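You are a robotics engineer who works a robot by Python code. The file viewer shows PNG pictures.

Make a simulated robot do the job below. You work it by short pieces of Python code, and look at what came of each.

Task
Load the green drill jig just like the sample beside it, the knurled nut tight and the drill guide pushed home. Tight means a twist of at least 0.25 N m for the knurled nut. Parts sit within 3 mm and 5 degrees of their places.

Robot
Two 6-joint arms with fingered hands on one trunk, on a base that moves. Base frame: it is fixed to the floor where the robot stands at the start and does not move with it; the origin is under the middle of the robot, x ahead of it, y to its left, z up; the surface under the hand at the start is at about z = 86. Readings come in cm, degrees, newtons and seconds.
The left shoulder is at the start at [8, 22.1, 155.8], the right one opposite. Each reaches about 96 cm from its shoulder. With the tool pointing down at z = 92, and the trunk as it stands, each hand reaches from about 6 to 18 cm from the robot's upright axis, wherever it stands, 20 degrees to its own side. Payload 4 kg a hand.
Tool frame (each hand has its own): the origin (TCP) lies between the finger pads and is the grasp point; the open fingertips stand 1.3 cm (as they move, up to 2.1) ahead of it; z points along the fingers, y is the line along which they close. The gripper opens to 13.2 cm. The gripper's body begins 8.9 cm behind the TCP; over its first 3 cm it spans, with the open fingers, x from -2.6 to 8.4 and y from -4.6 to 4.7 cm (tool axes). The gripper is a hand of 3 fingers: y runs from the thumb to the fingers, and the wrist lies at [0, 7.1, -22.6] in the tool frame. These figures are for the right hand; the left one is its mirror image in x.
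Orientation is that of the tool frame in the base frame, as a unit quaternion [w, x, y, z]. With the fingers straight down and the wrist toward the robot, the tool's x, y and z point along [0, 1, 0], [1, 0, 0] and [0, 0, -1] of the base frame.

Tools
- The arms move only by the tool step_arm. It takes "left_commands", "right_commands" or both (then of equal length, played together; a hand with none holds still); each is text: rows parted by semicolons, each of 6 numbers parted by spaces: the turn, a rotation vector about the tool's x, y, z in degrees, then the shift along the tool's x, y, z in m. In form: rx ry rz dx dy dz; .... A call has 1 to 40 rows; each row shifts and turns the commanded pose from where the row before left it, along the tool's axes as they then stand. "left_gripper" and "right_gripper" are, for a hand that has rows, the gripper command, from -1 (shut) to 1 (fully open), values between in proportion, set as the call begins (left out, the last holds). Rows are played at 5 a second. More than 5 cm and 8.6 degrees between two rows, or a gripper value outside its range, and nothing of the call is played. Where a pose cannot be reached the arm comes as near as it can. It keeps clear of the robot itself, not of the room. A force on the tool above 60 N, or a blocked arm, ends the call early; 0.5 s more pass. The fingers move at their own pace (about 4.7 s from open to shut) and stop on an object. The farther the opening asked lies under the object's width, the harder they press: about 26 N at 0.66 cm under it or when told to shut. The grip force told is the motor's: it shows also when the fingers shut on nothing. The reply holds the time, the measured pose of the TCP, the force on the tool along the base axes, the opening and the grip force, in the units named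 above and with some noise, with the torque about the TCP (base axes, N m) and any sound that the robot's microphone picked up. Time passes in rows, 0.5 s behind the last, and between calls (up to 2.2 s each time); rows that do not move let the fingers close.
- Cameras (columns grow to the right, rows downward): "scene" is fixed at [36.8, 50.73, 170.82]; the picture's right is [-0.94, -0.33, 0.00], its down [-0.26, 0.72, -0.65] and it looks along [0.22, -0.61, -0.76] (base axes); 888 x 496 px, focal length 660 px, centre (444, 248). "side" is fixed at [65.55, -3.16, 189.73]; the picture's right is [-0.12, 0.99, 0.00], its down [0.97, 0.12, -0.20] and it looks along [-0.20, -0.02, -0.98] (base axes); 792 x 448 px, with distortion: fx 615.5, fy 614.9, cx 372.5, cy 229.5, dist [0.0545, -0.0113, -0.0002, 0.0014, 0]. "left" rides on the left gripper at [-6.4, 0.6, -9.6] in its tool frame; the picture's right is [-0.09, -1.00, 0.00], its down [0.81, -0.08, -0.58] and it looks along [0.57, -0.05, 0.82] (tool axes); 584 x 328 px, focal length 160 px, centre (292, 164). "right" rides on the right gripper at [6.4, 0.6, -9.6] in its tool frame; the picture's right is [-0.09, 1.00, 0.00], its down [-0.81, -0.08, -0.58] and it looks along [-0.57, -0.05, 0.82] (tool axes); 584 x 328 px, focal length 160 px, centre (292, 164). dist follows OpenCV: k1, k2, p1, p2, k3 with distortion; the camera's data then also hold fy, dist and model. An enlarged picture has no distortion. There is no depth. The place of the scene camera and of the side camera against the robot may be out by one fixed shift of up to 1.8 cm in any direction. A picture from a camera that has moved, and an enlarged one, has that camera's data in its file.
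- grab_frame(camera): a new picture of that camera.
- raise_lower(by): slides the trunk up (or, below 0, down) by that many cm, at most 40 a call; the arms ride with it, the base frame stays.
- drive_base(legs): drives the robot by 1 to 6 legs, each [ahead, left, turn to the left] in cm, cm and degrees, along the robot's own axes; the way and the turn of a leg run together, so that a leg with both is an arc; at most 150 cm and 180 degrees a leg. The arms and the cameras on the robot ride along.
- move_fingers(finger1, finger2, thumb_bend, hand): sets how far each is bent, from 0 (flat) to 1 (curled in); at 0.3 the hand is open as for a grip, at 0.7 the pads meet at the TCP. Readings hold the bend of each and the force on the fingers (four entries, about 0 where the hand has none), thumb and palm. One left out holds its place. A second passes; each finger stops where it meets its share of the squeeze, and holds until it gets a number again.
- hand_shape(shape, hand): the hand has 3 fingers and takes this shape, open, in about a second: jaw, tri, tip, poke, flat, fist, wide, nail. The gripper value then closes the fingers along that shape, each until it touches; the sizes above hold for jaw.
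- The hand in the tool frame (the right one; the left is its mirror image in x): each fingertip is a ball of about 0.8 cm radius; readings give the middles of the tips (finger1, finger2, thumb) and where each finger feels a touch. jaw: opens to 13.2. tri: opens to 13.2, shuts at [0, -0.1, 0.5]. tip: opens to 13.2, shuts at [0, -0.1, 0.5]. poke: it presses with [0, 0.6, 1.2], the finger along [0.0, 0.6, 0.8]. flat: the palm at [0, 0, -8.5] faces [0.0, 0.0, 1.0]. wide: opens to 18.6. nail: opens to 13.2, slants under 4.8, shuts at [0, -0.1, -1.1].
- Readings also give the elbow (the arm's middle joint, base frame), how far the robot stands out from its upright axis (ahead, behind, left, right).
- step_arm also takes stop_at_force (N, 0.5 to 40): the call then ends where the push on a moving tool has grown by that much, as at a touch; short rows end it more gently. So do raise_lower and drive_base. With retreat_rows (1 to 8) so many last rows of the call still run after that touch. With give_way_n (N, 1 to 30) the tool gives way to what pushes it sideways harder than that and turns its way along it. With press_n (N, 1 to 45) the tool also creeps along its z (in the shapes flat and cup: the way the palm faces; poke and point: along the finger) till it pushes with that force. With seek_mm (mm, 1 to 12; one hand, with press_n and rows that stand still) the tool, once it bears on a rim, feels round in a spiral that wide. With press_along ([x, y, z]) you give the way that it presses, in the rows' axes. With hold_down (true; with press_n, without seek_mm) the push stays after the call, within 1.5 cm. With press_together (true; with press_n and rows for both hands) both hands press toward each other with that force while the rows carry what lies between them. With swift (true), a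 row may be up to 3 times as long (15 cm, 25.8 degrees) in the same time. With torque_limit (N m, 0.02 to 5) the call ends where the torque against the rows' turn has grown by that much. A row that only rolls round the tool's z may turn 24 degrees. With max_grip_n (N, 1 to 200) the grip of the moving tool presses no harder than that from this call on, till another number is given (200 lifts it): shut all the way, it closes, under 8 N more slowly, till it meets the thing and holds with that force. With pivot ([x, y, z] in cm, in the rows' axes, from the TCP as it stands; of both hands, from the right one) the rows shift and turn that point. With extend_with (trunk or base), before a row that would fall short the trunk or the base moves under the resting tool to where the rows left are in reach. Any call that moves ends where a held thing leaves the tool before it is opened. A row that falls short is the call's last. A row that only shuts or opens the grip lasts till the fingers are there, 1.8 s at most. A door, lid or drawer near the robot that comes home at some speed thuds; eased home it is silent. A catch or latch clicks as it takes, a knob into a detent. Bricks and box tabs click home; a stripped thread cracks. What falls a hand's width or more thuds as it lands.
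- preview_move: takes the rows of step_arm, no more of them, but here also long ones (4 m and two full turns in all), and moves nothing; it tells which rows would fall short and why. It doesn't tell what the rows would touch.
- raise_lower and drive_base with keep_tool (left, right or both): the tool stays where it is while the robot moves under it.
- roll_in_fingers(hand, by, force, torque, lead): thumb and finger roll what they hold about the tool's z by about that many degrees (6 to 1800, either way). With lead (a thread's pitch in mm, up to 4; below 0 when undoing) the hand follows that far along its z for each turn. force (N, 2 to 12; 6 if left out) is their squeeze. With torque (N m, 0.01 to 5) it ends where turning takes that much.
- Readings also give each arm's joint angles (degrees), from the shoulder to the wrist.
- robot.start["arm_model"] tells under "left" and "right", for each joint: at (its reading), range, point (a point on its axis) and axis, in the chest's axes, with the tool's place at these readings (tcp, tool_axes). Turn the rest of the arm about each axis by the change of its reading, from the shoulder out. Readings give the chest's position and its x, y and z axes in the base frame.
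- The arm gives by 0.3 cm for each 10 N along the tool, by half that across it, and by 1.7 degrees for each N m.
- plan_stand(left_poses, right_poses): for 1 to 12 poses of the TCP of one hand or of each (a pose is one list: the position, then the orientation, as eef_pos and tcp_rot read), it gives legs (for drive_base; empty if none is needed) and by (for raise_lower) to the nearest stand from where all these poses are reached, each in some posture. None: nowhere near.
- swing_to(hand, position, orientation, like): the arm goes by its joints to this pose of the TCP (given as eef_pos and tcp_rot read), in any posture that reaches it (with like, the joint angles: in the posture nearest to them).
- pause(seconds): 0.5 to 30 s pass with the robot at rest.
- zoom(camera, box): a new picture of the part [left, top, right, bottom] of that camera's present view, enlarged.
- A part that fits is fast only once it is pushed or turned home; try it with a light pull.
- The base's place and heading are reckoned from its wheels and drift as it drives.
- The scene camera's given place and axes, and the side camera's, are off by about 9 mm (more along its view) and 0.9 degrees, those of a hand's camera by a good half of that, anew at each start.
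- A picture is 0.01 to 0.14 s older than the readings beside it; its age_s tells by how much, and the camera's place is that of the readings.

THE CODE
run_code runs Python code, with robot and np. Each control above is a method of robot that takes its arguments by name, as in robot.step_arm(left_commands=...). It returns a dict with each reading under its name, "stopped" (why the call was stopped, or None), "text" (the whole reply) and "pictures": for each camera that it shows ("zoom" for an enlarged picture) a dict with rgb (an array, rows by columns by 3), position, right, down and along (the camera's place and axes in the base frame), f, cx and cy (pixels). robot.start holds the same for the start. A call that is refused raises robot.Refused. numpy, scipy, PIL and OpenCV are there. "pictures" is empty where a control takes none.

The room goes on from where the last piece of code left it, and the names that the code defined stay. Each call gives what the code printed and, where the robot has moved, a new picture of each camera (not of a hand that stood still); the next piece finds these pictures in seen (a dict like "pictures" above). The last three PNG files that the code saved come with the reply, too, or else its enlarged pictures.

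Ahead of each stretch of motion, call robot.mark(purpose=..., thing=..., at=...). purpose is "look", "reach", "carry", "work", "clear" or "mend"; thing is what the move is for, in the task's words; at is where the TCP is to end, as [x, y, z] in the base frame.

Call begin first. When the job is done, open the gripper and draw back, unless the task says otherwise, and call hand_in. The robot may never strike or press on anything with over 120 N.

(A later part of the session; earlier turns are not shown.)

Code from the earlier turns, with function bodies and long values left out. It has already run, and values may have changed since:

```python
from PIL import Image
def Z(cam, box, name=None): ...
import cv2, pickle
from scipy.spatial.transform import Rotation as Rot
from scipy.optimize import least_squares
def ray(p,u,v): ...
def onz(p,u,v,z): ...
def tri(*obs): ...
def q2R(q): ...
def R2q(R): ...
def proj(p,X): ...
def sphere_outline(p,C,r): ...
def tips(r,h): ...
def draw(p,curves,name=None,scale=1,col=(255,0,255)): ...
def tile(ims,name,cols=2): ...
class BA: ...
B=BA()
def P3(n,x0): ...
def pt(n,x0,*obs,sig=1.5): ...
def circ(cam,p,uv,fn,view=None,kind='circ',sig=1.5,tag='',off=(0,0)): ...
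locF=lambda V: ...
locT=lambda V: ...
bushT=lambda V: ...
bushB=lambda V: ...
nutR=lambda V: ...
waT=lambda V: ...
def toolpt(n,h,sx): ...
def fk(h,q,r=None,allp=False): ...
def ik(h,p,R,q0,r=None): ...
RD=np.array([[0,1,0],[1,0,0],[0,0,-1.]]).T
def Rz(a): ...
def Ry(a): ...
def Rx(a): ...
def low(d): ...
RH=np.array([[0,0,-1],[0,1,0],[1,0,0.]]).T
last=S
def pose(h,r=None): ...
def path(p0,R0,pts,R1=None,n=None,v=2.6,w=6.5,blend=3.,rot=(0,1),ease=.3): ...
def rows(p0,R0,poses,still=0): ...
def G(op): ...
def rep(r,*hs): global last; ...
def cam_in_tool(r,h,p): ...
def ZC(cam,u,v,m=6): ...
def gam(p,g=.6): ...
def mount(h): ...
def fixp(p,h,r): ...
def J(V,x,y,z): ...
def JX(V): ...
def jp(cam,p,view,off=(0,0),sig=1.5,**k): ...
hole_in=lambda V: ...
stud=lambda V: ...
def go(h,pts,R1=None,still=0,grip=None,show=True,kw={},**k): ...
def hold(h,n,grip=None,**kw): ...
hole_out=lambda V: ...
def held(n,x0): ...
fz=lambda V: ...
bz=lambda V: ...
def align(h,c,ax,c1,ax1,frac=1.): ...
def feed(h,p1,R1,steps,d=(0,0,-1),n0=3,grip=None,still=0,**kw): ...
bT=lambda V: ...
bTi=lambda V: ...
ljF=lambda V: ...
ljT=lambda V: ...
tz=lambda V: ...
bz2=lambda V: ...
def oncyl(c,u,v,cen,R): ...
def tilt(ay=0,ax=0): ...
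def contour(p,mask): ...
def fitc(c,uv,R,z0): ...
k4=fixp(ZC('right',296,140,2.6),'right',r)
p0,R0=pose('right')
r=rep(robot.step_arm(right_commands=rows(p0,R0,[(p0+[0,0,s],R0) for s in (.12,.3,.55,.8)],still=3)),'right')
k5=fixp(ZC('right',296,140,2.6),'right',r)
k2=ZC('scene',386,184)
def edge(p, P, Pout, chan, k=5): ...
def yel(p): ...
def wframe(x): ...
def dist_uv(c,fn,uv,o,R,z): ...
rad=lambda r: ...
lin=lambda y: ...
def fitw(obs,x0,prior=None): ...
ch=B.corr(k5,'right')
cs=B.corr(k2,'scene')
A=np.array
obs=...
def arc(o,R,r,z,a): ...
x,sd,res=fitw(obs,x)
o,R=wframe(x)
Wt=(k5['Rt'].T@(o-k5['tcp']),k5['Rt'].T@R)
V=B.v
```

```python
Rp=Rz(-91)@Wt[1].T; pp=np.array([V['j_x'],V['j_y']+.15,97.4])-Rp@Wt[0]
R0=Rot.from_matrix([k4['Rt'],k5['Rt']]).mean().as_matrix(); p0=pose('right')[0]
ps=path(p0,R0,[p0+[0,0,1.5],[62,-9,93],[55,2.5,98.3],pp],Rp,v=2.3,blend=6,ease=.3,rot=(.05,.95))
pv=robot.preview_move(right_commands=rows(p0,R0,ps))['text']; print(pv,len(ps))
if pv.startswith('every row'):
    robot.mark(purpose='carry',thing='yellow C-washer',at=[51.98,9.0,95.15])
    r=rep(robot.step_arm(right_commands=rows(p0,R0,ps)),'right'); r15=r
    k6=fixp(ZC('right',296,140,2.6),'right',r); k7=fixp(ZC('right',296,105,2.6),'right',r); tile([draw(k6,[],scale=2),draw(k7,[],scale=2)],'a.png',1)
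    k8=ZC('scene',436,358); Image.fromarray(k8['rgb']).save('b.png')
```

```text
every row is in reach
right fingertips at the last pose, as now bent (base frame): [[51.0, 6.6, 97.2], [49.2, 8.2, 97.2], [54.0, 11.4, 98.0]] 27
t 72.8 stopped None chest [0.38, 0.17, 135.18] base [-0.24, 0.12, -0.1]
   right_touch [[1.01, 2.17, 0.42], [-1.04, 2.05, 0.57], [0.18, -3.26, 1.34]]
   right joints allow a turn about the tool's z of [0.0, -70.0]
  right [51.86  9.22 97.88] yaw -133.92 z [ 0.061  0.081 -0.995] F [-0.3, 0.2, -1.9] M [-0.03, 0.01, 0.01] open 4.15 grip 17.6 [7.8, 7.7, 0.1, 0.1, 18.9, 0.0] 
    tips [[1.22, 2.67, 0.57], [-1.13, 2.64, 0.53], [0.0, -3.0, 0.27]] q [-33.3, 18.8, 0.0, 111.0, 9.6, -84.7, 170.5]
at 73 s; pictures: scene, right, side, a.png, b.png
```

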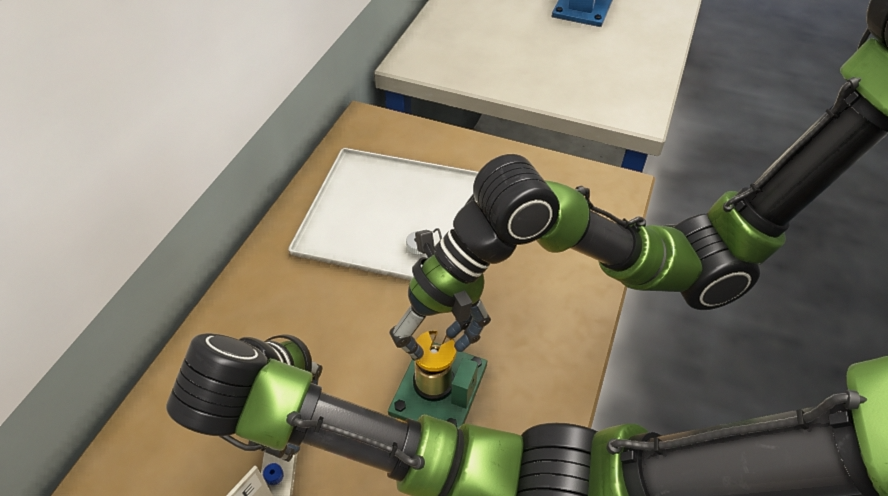

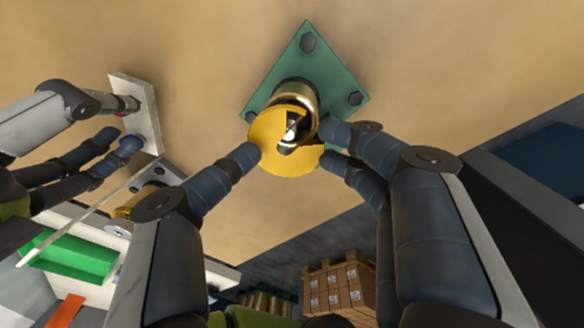

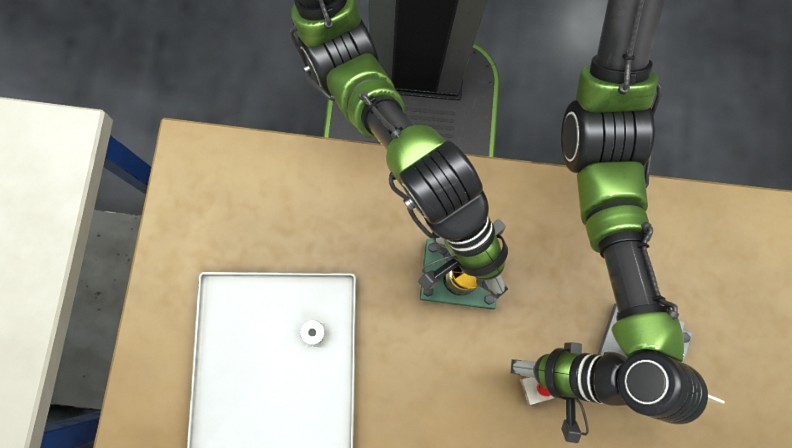

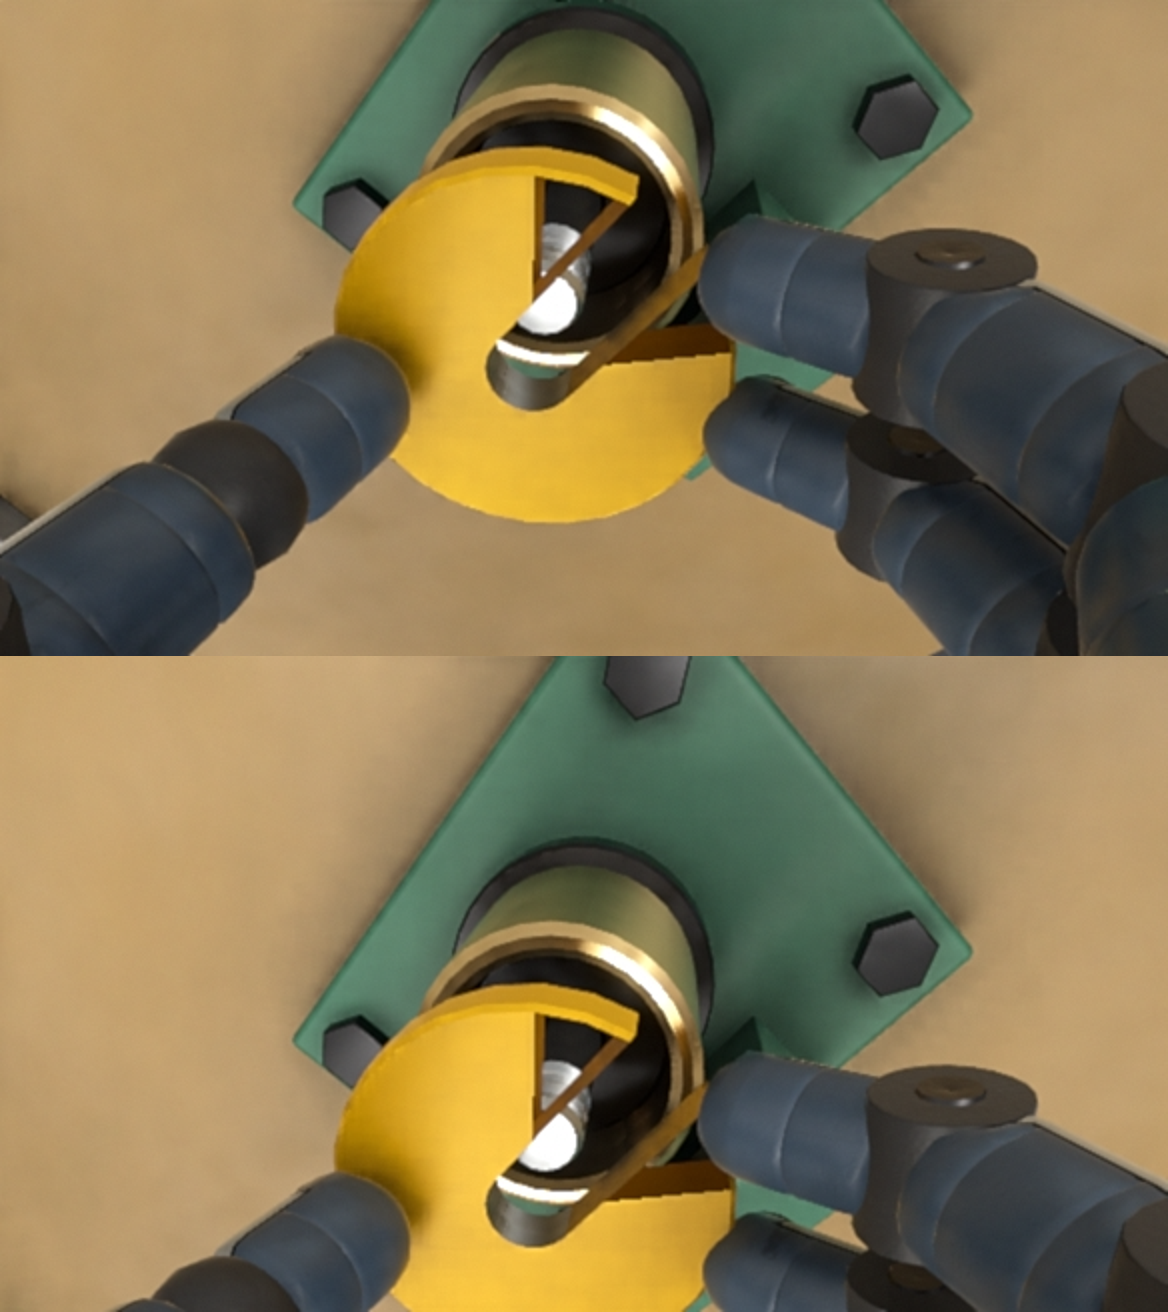

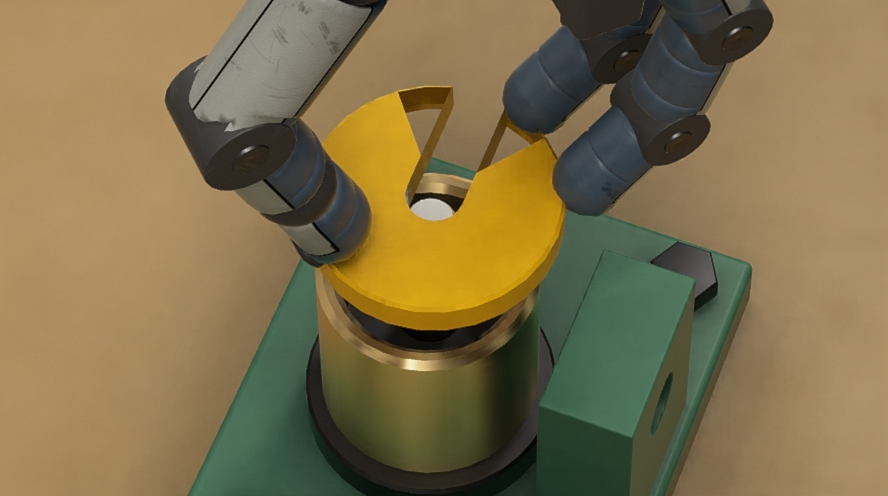

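```python
jp('right',k6,'vR15',sig=1.2,b4=(898/2,120/2),top=(548/2,306/2))
jp('right',k7,'vR15',sig=2,b3=(646/2,(677-656)/2))
B.solve(); B.show('vR15','j_','right'); V=B.v
ch=B.corr(k6,'right',view='vR15'); cs=B.corr(k8,'scene')
obs=[(ch,rad(2.81),-.06,A([(334,322),(555,522),(440,492),(670,485),(390,208),(535,167)])/2,1),
 (ch,rad(2.81),-.77,A([(530,146),(600,158),(460,160)])/2,1),
 (ch,rad(.63),0,A([(486,370),(532,410),(500,399),(561,401)])/2,1),
 (ch,lin(.63),0,A([(500,339),(540,298),(628,207)])/2,1),(ch,lin(-.63),0,A([(575,391),(640,333),(692,284)])/2,1),
 (cs,rad(2.81),-.06,[(565,210),(430,86),(435,313),(360,107)],1.5),(cs,rad(2.81),-.77,[(435,330)],1.5),(cs,rad(.63),0,[(405,195),(434,221)],1.5)]
x,sd,res=fitw(obs,[52.2,9.7,97.3,0,0,-91]); o,R=wframe(x)
for c,z,a in [(ch,-.06,np.arange(-175,-85,6.)),(cs,-.06,np.arange(40,80,6.)),(cs,-.77,np.arange(-190,-120,6.))]:
    obs.append((c,rad(2.81),z,edge(c,arc(o,R,2.81,z,a),arc(o,R,2.9,z,a),c['rgb'].astype(np.float32),3),.8))
x,sd,res=fitw(obs,x); print(x,sd,np.round(res,1)); o,R=wframe(x)
print('from tool',k6['tcp']+k6['Rt']@Wt[0],(k6['Rt']@Wt[1])[:,2]); xw=x
```

```text
cost 170.6
  big circ right locF [ 0.49  0.91 -0.87 -0.02 -3.96  1.55]
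  big circ right waT [-0.88 -0.14 -1.45  1.9   3.06  2.69]
vR15_t0=0.00±0.02  vR15_r0=-0.04±0.07  vR15_t1=0.02±0.03  vR15_r1=0.01±0.07  vR15_t2=-0.01±0.04  vR15_r2=0.04±0.08
j_x=52.30±0.03  j_y=9.46±0.02  j_a=-1.47±0.09  j_z=87.80±0.09  j_top=95.83±0.09  j_pi=3.33±0.01  j_po=5.49±0.02  j_pw=2.08±0.01  j_pz=93.33±0.09  j_hz=91.25±0.09  j_hr=0.73±0.02  j_r=0.55±0.02  j_bx1=3.00±0.02  j_bx2=-4.40±0.03  j_by=4.99±0.01  j_bz=88.30±0.09  j_th=94.00±4.99  j_hR=0.76±0.05
right_t0=0.03±0.03  right_r0=-0.39±0.10  right_t1=0.50±0.06  right_r1=-0.26±0.07  right_t2=0.75±0.07  right_r2=0.42±0.06
[ 52.135   9.697  97.213   0.557   0.582 -90.654] [0.009 0.007 0.008 0.345 0.395 0.473] [ 1.1 -0.3 -0.5 -0.9  1.7 -0.6  1.3  1.   0.4  1.4  0.3  1.8 -1.   1.   0.7  0.4  0.2 -0.6 -0.4  0.7  1.1  0.   0.3 -0.2 -0.8 -0.5  0.1  0.5  0.6 -0.1 -0.2
  0.1  0.1 -0.2  0.2  0.2  0.6  0.   0.3  0.1 -0.2  0.6  0.5  0.2 -0.5 -0.3 -1.1 -1.2 -0.9 -1.1 -0.1 -0.4  0.6 -0.1  0.6  0.   0.6  0.4  0.8  0.4]
from tool [52.181  9.685 97.233] [-0.     0.005  1.   ]
at 73 s; pictures: none, as the robot has not moved
```

```python
def autow(cs,x0,segs=[(-.06,np.arange(40,80,5.)),(-.77,np.arange(-195,-115,5.)),(-.06,np.arange(-100,-85,5.))]):
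    x=np.array(x0,float)
    for k in (6,3):
        o,R=wframe(x); ob=[(cs,rad(2.81),z,edge(cs,arc(o,R,2.81,z,a),arc(o,R,2.9,z,a),cs['rgb'].astype(np.float32),k),.8) for z,a in segs]
        x,sd,res=fitw(ob,x,lambda y:np.r_[(y[2]-x0[2])/.02,(y[3:]-x0[3:])/.1])
    return x,np.abs(res).max()
p0,R0=pose('right'); d=np.array([.16,-.12,-.38])
r=go('right',[p0+d],n=2,ease=0); r16=r
k8=ZC('scene',436,358); Image.fromarray(k8['rgb']).save('b.png'); k6=fixp(ZC('right',288,140,5.5),'right',r); draw(k6,[],'a.png',scale=2)
print(autow(B.corr(k8,'scene'),np.r_[xw[:3]+d,xw[3:]]))
```

```text
t 73.6 stopped None chest [0.39, 0.16, 135.18] base [-0.24, 0.12, -0.1]
   right_touch [[0.94, 2.16, 0.45], [-0.95, 2.12, 0.61], [0.17, -3.27, 1.41]]
   right joints allow a turn about the tool's z of [0.0, -70.0]
  right [51.96  9.01 97.59] yaw -133.92 z [ 0.061  0.081 -0.995] F [-0.5, -0.3, -1.1] M [-0.03, 0.0, -0.01] open 4.15 grip 18.4 [7.8, 7.7, 0.0, 0.1, 18.8, 0.0] 
    tips [[1.22, 2.67, 0.57], [-1.13, 2.64, 0.53], [0.0, -3.0, 0.27]] q [-33.0, 18.6, 0.0, 110.6, 9.8, -84.1, 170.2]
(array([ 52.342,   9.528,  96.835,   0.518,   0.564, -90.654]), np.float64(1.334222084142457))
at 74 s; pictures: scene, right, side, b.png, a.png
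```

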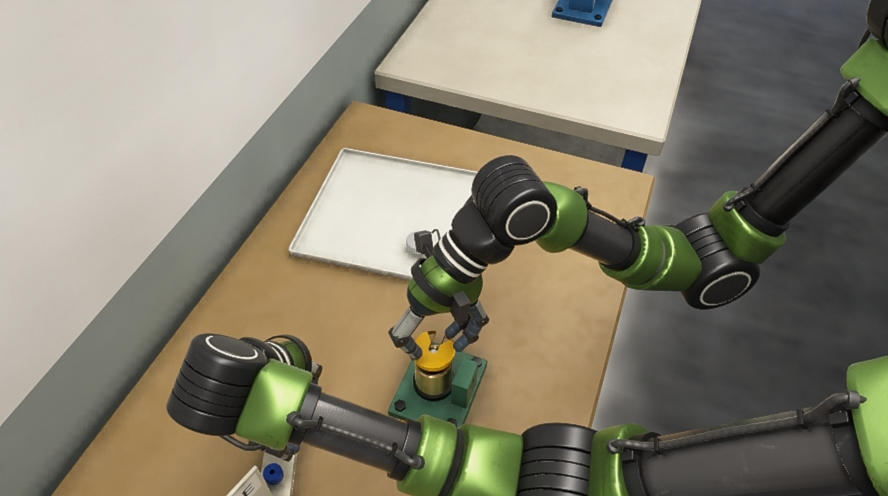

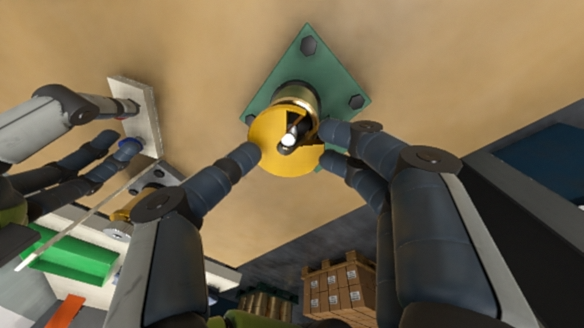

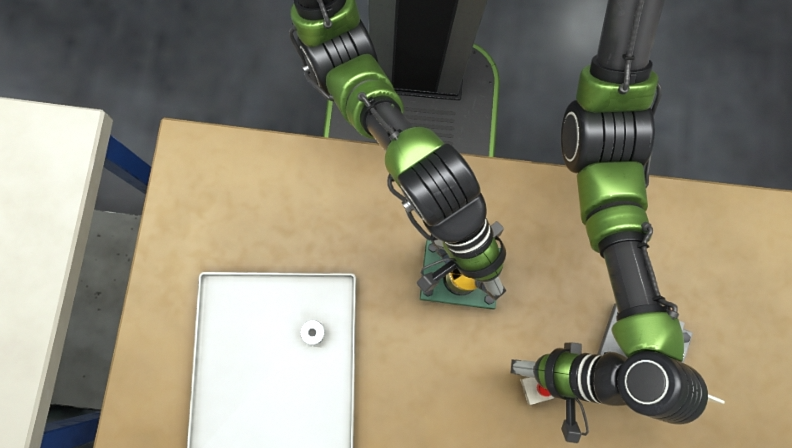

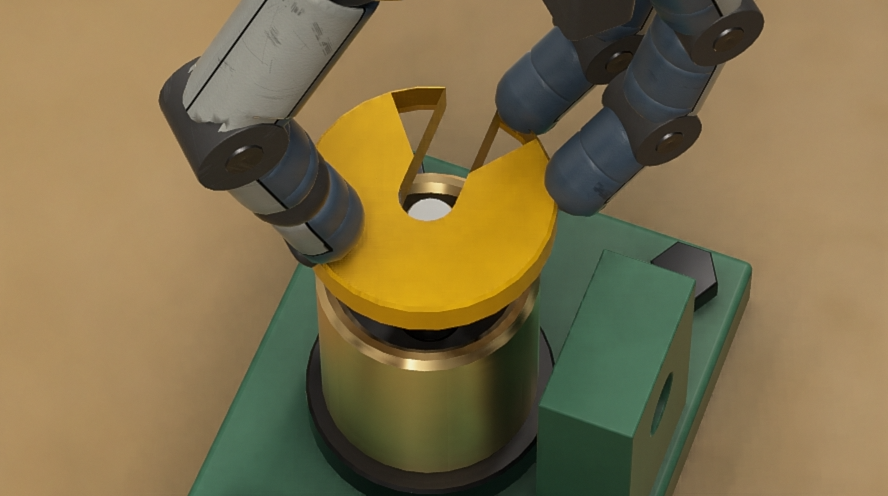

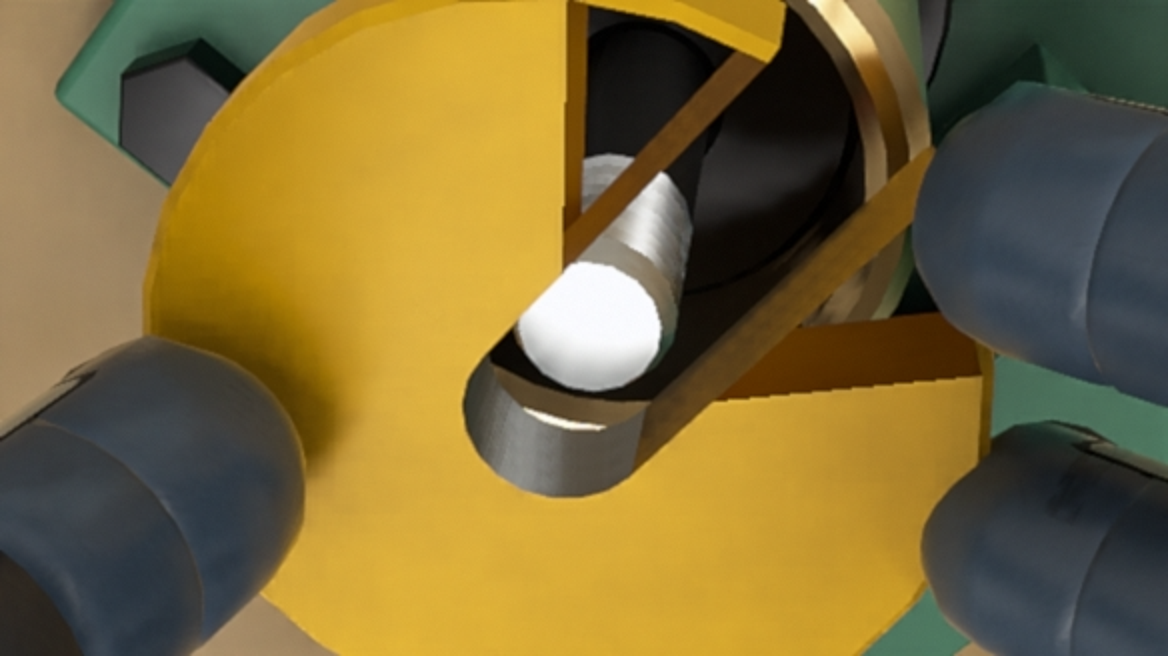

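```python
p0,R0=pose('right')
r=feed('right',p0+[-.03,0,-.1],R0,[.13]*3+[.2]*7+[.12]*7,n0=1,stop_at_force=4); r17=r
k8=ZC('scene',436,362); Image.fromarray(k8['rgb']).save('b.png'); k6=fixp(ZC('right',292,140,3.5),'right',r); draw(k6,[],'a.png',scale=2)
xe=k6['tcp']+k6['Rt']@Wt[0]; print(xe)
print(autow(B.corr(k8,'scene'),np.r_[xe,xw[3:]]))
```

```text
t 77.8 stopped stopped in row 18 (right hand): the force on the tool changed by as much as was asked; the commanded pose now lies on the row's line, as far along as the tool got chest [0.37, 0.15, 135.17] base [-0.24, 0.12, -0.1]
   right_touch [[1.0, 1.99, 0.48], [-0.95, 2.13, 0.52], [0.22, -3.21, 1.21]]
   right joints allow a turn about the tool's z of [0.0, -80.0]
   stopped in row 18 (right hand) the force on the tool changed by as much as was asked; the commanded pose now lies on the row's line, as far along as the tool got
  right [52.04  9.2  95.22] yaw -134.12 z [ 0.068  0.082 -0.994] F [-1.0, -0.6, -0.3] M [0.05, -0.02, 0.0] open 4.18 grip 18.0 [8.1, 7.7, 0.0, 0.1, 18.4, 0.1] 
    tips [[1.18, 2.58, 0.43], [-1.13, 2.64, 0.53], [0.0, -3.0, 0.27]] q [-33.1, 16.7, 0.0, 108.9, 9.8, -80.3, 169.7]
[52.365  9.665 94.576]
(array([ 52.303,   9.647,  94.58 ,   0.505,   0.545, -90.654]), np.float64(2.4000474134379273))
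at 78 s; pictures: scene, right, side, b.png, a.png
```

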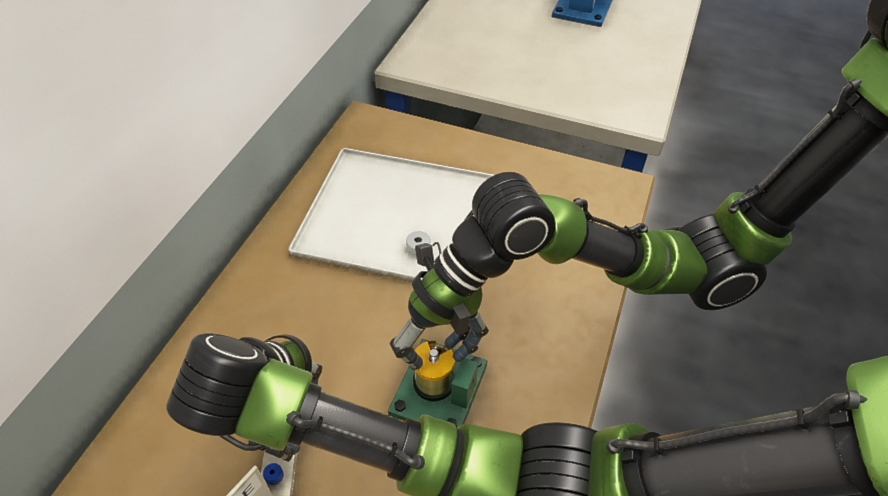

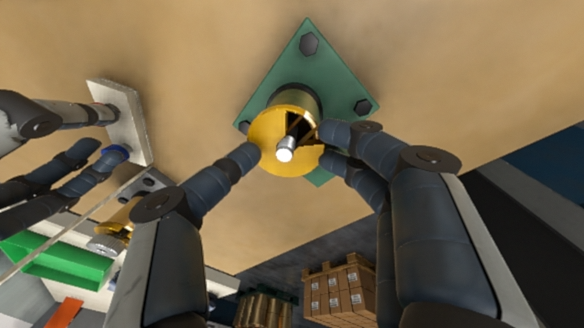

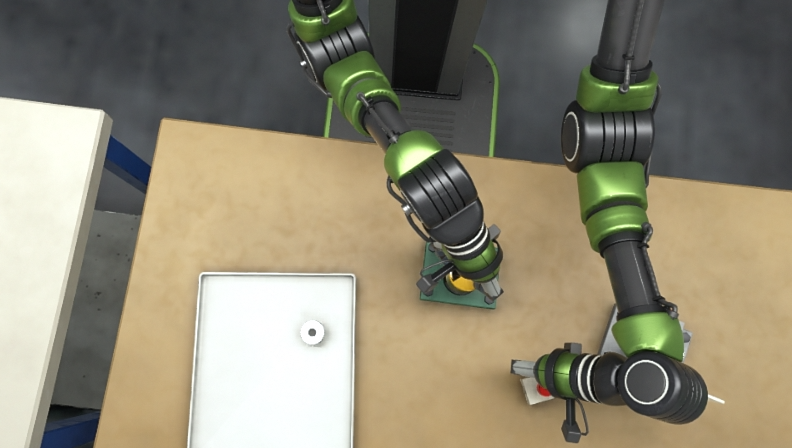

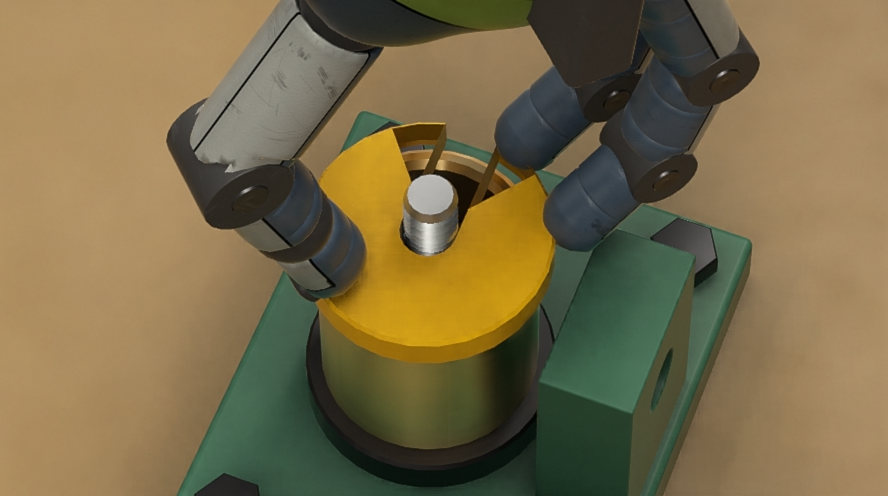

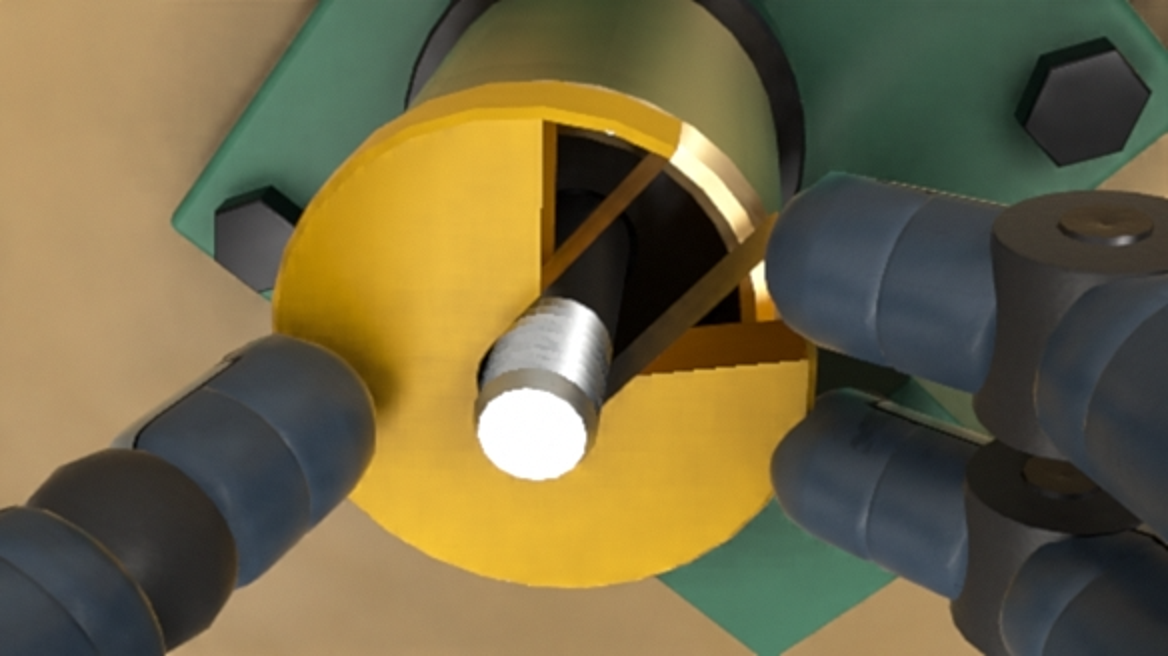

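```python
p0,R0=pose('right')
r=go('right',[p0+[0,-.15,0]],n=2,ease=0)
robot.mark(purpose='clear',thing='yellow C-washer',at=list(map(float,p0+[0,0,.5])))
p0,R0=pose('right')
r=rep(robot.step_arm(right_commands=rows(p0,R0,[(p0+[0,0,s],R0) for s in (.05,.2,.45)]),right_gripper=G(6.4)),'right'); r18=r
k8=ZC('scene',436,362); Image.fromarray(k8['rgb']).save('b.png'); k6=fixp(ZC('right',292,140,3.5),'right',r); draw(k6,[],'a.png',scale=2)
print(autow(B.corr(k8,'scene'),np.r_[52.3,9.5,94.52,0,0,-91]))
```

```text
t 78.9 stopped None chest [0.38, 0.17, 135.18] base [-0.24, 0.12, -0.1]
   right_touch [[0.97, 2.01, 0.55], [-1.04, 2.1, 0.5], [0.17, -3.22, 1.31]]
   right joints allow a turn about the tool's z of [0.0, -80.0]
  right [51.89  9.   95.22] yaw -134.01 z [ 0.068  0.082 -0.994] F [0.3, 1.0, -0.7] M [-0.02, -0.01, 0.0] open 4.18 grip 17.7 [7.9, 7.6, 0.1, 0.0, 18.7, 0.0] 
    tips [[1.18, 2.58, 0.43], [-1.13, 2.64, 0.53], [0.0, -3.0, 0.27]] q [-32.9, 16.6, 0.0, 109.1, 10.0, -80.5, 169.6]
t 80.9 stopped None chest [0.37, 0.16, 135.18] base [-0.24, 0.12, -0.1]
   right joints allow a turn about the tool's z of [0.0, -80.0]
  right [52.05  8.8  95.76] yaw -134.12 z [ 0.065  0.081 -0.995] F [0.2, -0.4, 0.0] M [-0.01, 0.0, 0.0] open 6.38 grip 0.0 [0.0, 0.0, 0.0, 0.0, 0.0, 0.1] 
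    tips [[1.2, 4.03, 0.64], [-1.21, 3.93, 0.47], [0.03, -4.12, 0.35]] q [-32.8, 17.0, 0.0, 109.4, 10.0, -81.2, 169.6]
(array([ 52.371,   9.487,  94.517,   0.015,   0.026, -91.   ]), np.float64(0.930818083295813))
at 81 s; pictures: scene, right, side, b.png, a.png
```

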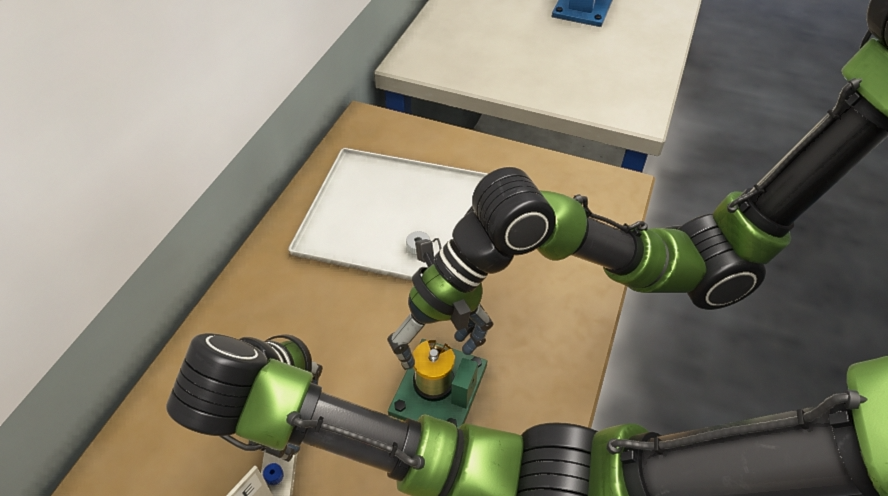

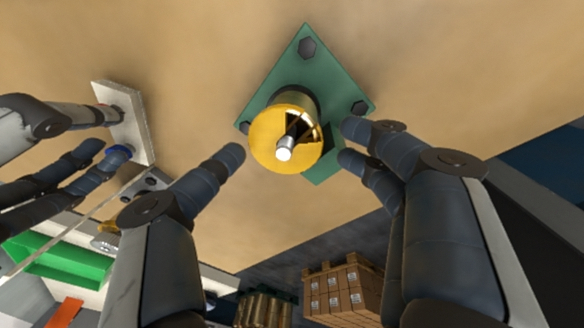

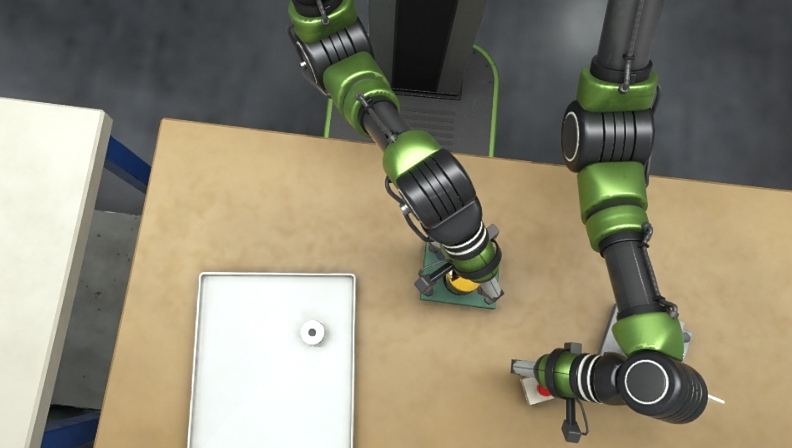

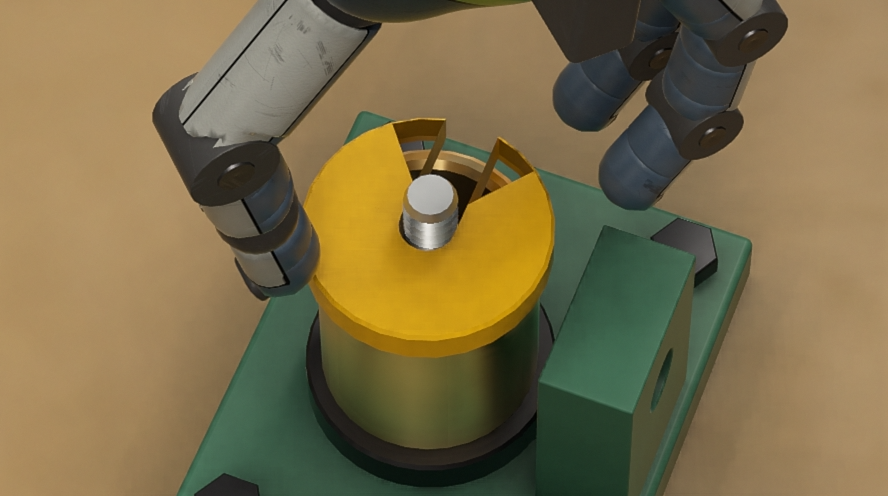

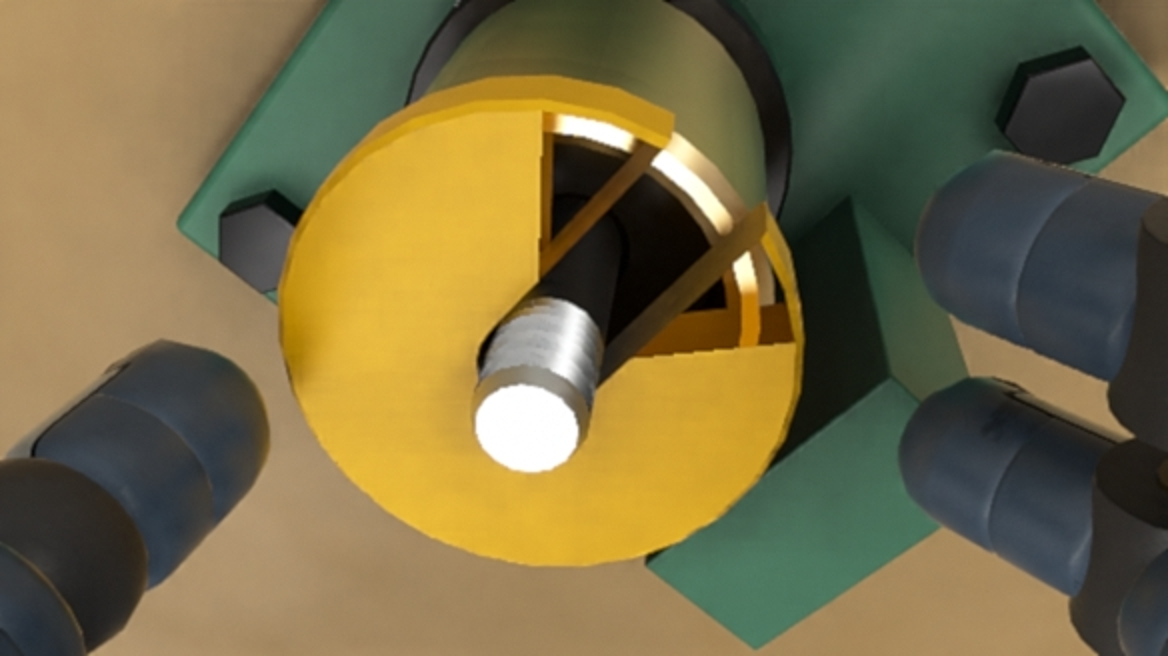

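```python
off=np.array([-.35,0,.17])
for d in (21,15,10.5,6,3,0):
    out=[]
    for z in (97.6,96.3):
        q=np.array([-34,18,0,100,7,-80,165.]); ok=[]
        for a in range(-140,60,4):
            q,e=ik('right',np.array([52.3,9.46,z])+off,Rz(a)@RD,q,low(d))
            if e<.01 and q[5]>-114 and abs(q[6])<171: ok.append(a)
        out.append((ok[0],ok[-1],len(ok)))
    print(d,out)
    for P,R in [([68.5,23.6,89.8],Rz(88)@RD),([45.5,9.6,91.2],RH),([42,9.6,91.2],RH)]:
        q,e=ik('left',np.array(P)+off,R,[7,35,0,70,43,-100,95] if P[0]>60 else [-20,-27,0,93,138,-31,-53],low(d)); print('     L',P,np.round(q),round(e,2))
```

```text
21 [(-132, -64, 18), (-132, -64, 18)]
     L [68.5, 23.6, 89.8] [   8.   40.    0.   64.   41. -107.   91.] 0.0
     L [45.5, 9.6, 91.2] [-20. -33.   0. 113. 117. -22. -29.] 0.0
     L [42, 9.6, 91.2] [-26. -38.   0. 115. 133. -19. -44.] 0.0
15 [(-132, -52, 21), (-132, -52, 21)]
     L [68.5, 23.6, 89.8] [  8.  39.   0.  54.  40. -99.  85.] 0.0
     L [45.5, 9.6, 91.2] [-20. -30.   0. 100. 133. -27. -47.] 0.0
     L [42, 9.6, 91.2] [-26. -34.   0. 102. 146. -26. -59.] 0.0
10.5 [(-136, -44, 24), (-136, -40, 25)]
     L [68.5, 23.6, 89.8] [  8.  41.   0.  44.  39. -93.  79.] 0.0
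     L [45.5, 9.6, 91.2] [-20. -27.   0.  90. 141. -33. -56.] 0.0
     L [42, 9.6, 91.2] [-26. -31.   0.  92. 153. -32. -66.] 0.0
6 [(-136, -32, 27), (-136, -28, 28)]
     L [68.5, 23.6, 89.8] [  8.  46.   0.  27.  40. -83.  71.] 0.0
     L [45.5, 9.6, 91.2] [-20. -22.   0.  78. 148. -39. -64.] 0.0
     L [42, 9.6, 91.2] [-26. -26.   0.  80. 157. -38. -72.] 0.0
3 [(-136, -24, 29), (-136, -20, 30)]
     L [68.5, 23.6, 89.8] [  8.  51.   0.  12.  41. -74.  64.] 0.7
     L [45.5, 9.6, 91.2] [-20. -19.   0.  69. 151. -43. -68.] 0.0
     L [42, 9.6, 91.2] [-26. -23.   0.  71. 159. -43. -75.] 0.0
0 [(-136, -8, 33), (-136, 56, 49)]
     L [68.5, 23.6, 89.8] [  8.  48.   0.  12.  42. -70.  62.] 1.92
     L [45.5, 9.6, 91.2] [-20. -14.   0.  58. 154. -49. -72.] 0.0
     L [42, 9.6, 91.2] [-26. -18.   0.  61. 161. -49. -77.] 0.0
at 81 s; pictures: none, as the robot has not moved
```

```python
V=B.v; gn=np.array([V['nut_x'],V['nut_y']+.05,88.3])
R0=Rot.from_matrix([pose('right',r17)[1],pose('right',r18)[1],k6['Rt']]).mean().as_matrix(); p0=np.array([52.0,8.92,95.72])
Rn=Rz(-90)@RD
robot.mark(purpose='reach',thing='knurled nut',at=list(map(float,gn)))
ps=path(p0,R0,[p0+[0,0,3.6],[56,0,97],gn+[0,0,4],gn],Rn,v=3,blend=3,ease=.25,rot=(.1,.9))
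pv=robot.preview_move(right_commands=rows(p0,R0,ps))['text']; print(pv,len(ps))
print(np.array([np.r_[p+R@[0,-4.1,1.35]] for p,R in ps]))
if pv.startswith('every row'):
    r=rep(robot.step_arm(right_commands=rows(p0,R0,ps)),'right'); r19=r
    k1=fixp(ZC('right',292,145,3.2),'right',r); draw(k1,[],'a.png',scale=2)
    sw=ZC('side',463,272); Image.fromarray(sw['rgb']).save('b.png')
```

```text
every row is in reach
right fingertips at the last pose, as now bent (base frame): [[64.7, -17.6, 87.6], [62.3, -17.5, 87.7], [63.5, -9.5, 87.8]] 15
[[54.927 11.959 95.183]
 [54.962 11.881 96.304]
 [55.387 10.907 97.721]
 [56.189  8.762 97.47 ]
 [57.019  6.464 96.772]
 [57.868  4.163 96.044]
 [58.793  1.902 95.24 ]
 [59.768 -0.337 94.382]
 [60.738 -2.603 93.521]
 [61.701 -4.899 92.66 ]
 [62.659 -7.223 91.793]
 [63.339 -9.038 90.226]
 [63.588 -9.533 88.452]
 [63.6   -9.554 87.326]
 [63.6   -9.554 86.95 ]]
t 84.5 stopped None chest [0.03, 0.1, 135.19] base [-0.25, 0.12, -0.1]
   right_touch [[0.91, 3.91, 1.38], [-1.59, 3.95, 1.31], None]
   right joints allow a turn about the tool's z of [70.0, -20.0]
  right [ 63.55 -13.69  89.48] yaw -90.57 z [ 0.002 -0.03  -1.   ] F [-5.2, 1.2, 26.8] M [-1.07, 0.19, -0.23] open 6.31 grip 0.1 [12.8, 14.8, 0.0, 0.0, 0.1, 0.0] 
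    tips [[1.19, 3.93, 0.42], [-1.2, 3.96, 0.46], [0.03, -4.12, 0.35]] q [-1.9, 29.8, 0.0, 79.6, 39.6, -103.4, 104.1]
at 85 s; pictures: scene, right, side, a.png, b.png
```

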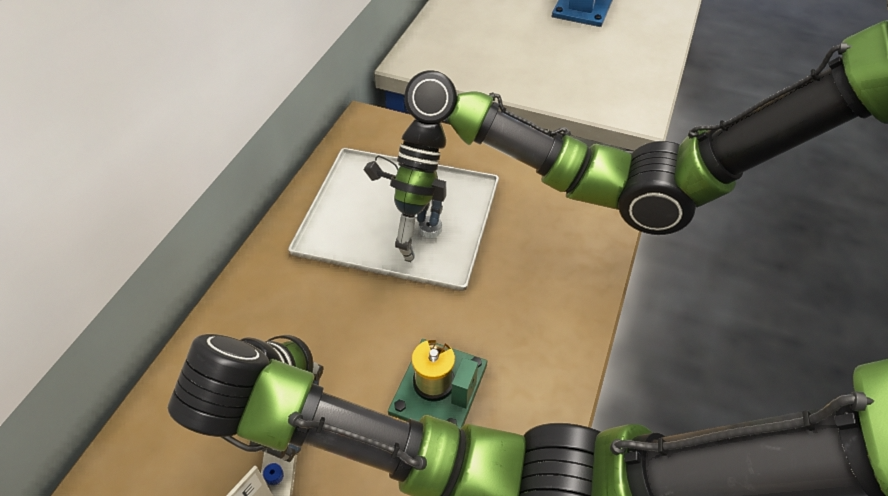

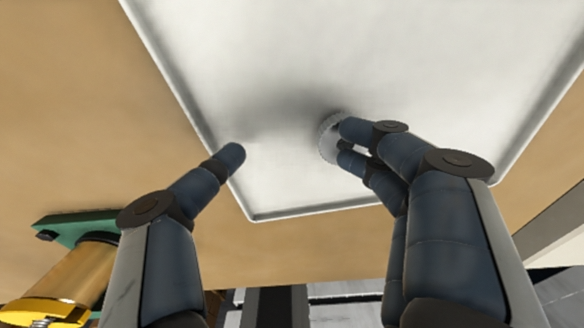

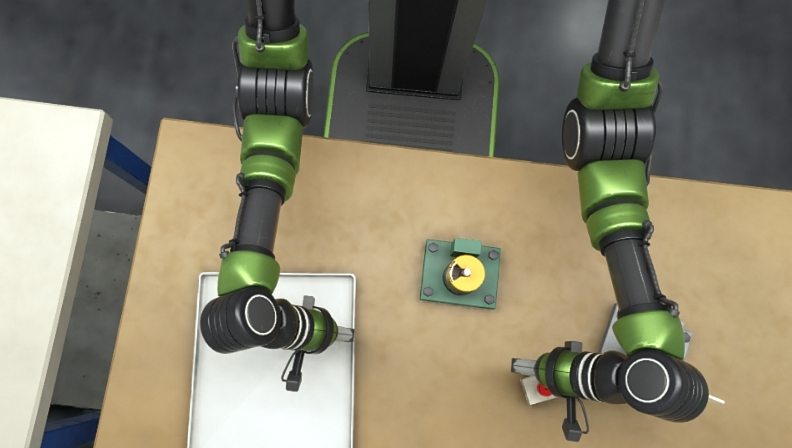

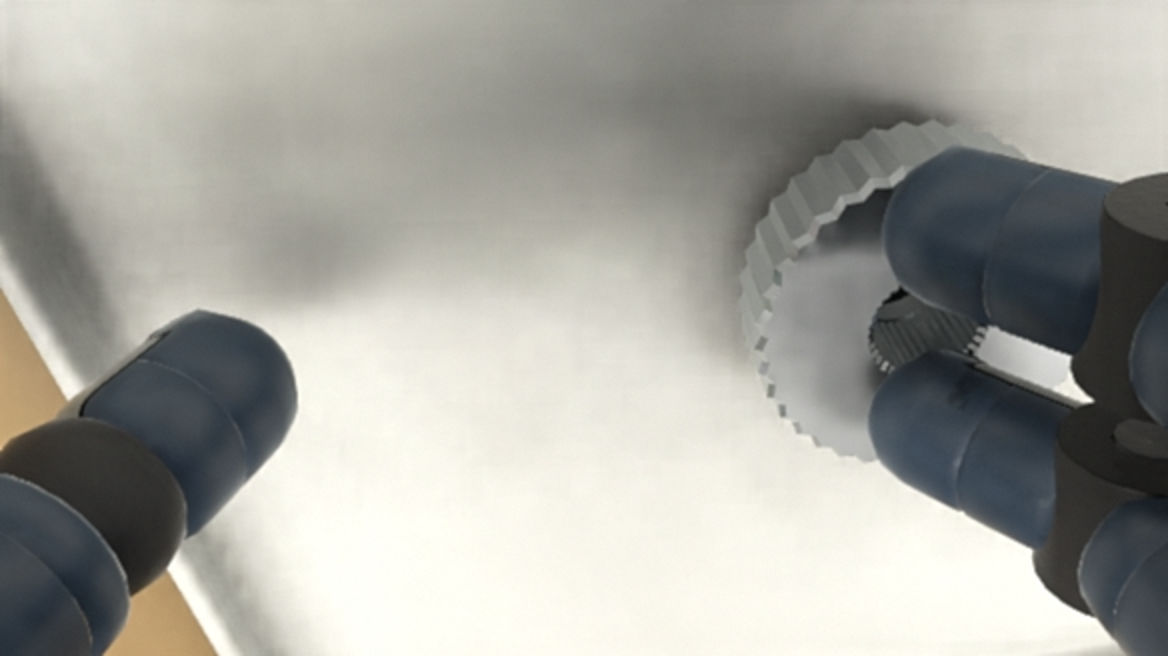

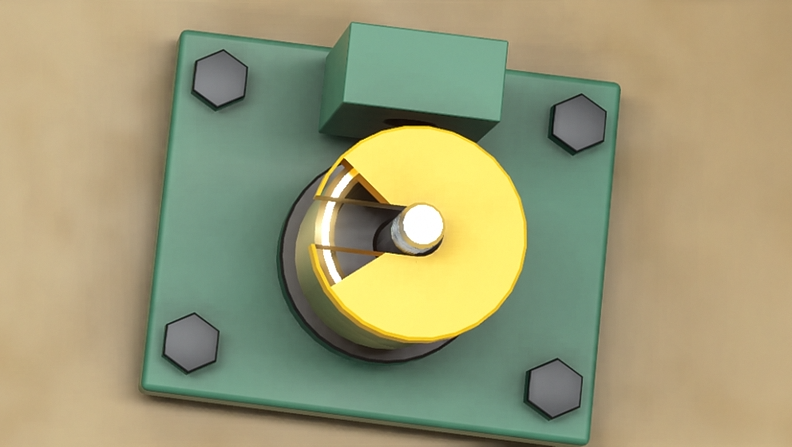

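```python
robot.mark(purpose='mend',thing='knurled nut',at=[63.55,-13.7,90.7])
p0=np.array([63.59,-13.64,88.3])
r=rep(robot.step_arm(right_commands=rows(p0,Rn,path(p0,Rn,[p0+[0,0,2.4]],n=4))),'right'); r20=r
k1=fixp(ZC('right',335,140,4),'right',r); draw(k1,[],'a.png',scale=2)
k2=ZC('scene',425,228); Image.fromarray(k2['rgb']).save('b.png')
```

```text
t 85.9 stopped None chest [0.46, 0.06, 135.1] base [-0.24, 0.12, -0.1]
   right joints allow a turn about the tool's z of [70.0, -20.0]
  right [ 63.52 -13.77  90.65] yaw -90.11 z [ 0.     0.004 -1.   ] F [0.3, 0.2, -0.2] M [0.02, -0.01, -0.02] open 6.44 grip 0.1 [0.1, 0.0, 0.1, 0.0, 0.0, 0.1] 
    tips [[1.21, 3.94, 0.55], [-1.18, 3.97, 0.53], [0.03, -4.12, 0.35]] q [-1.3, 29.8, 0.0, 81.6, 42.0, -105.3, 105.2]
at 86 s; pictures: scene, right, side, a.png, b.png
```

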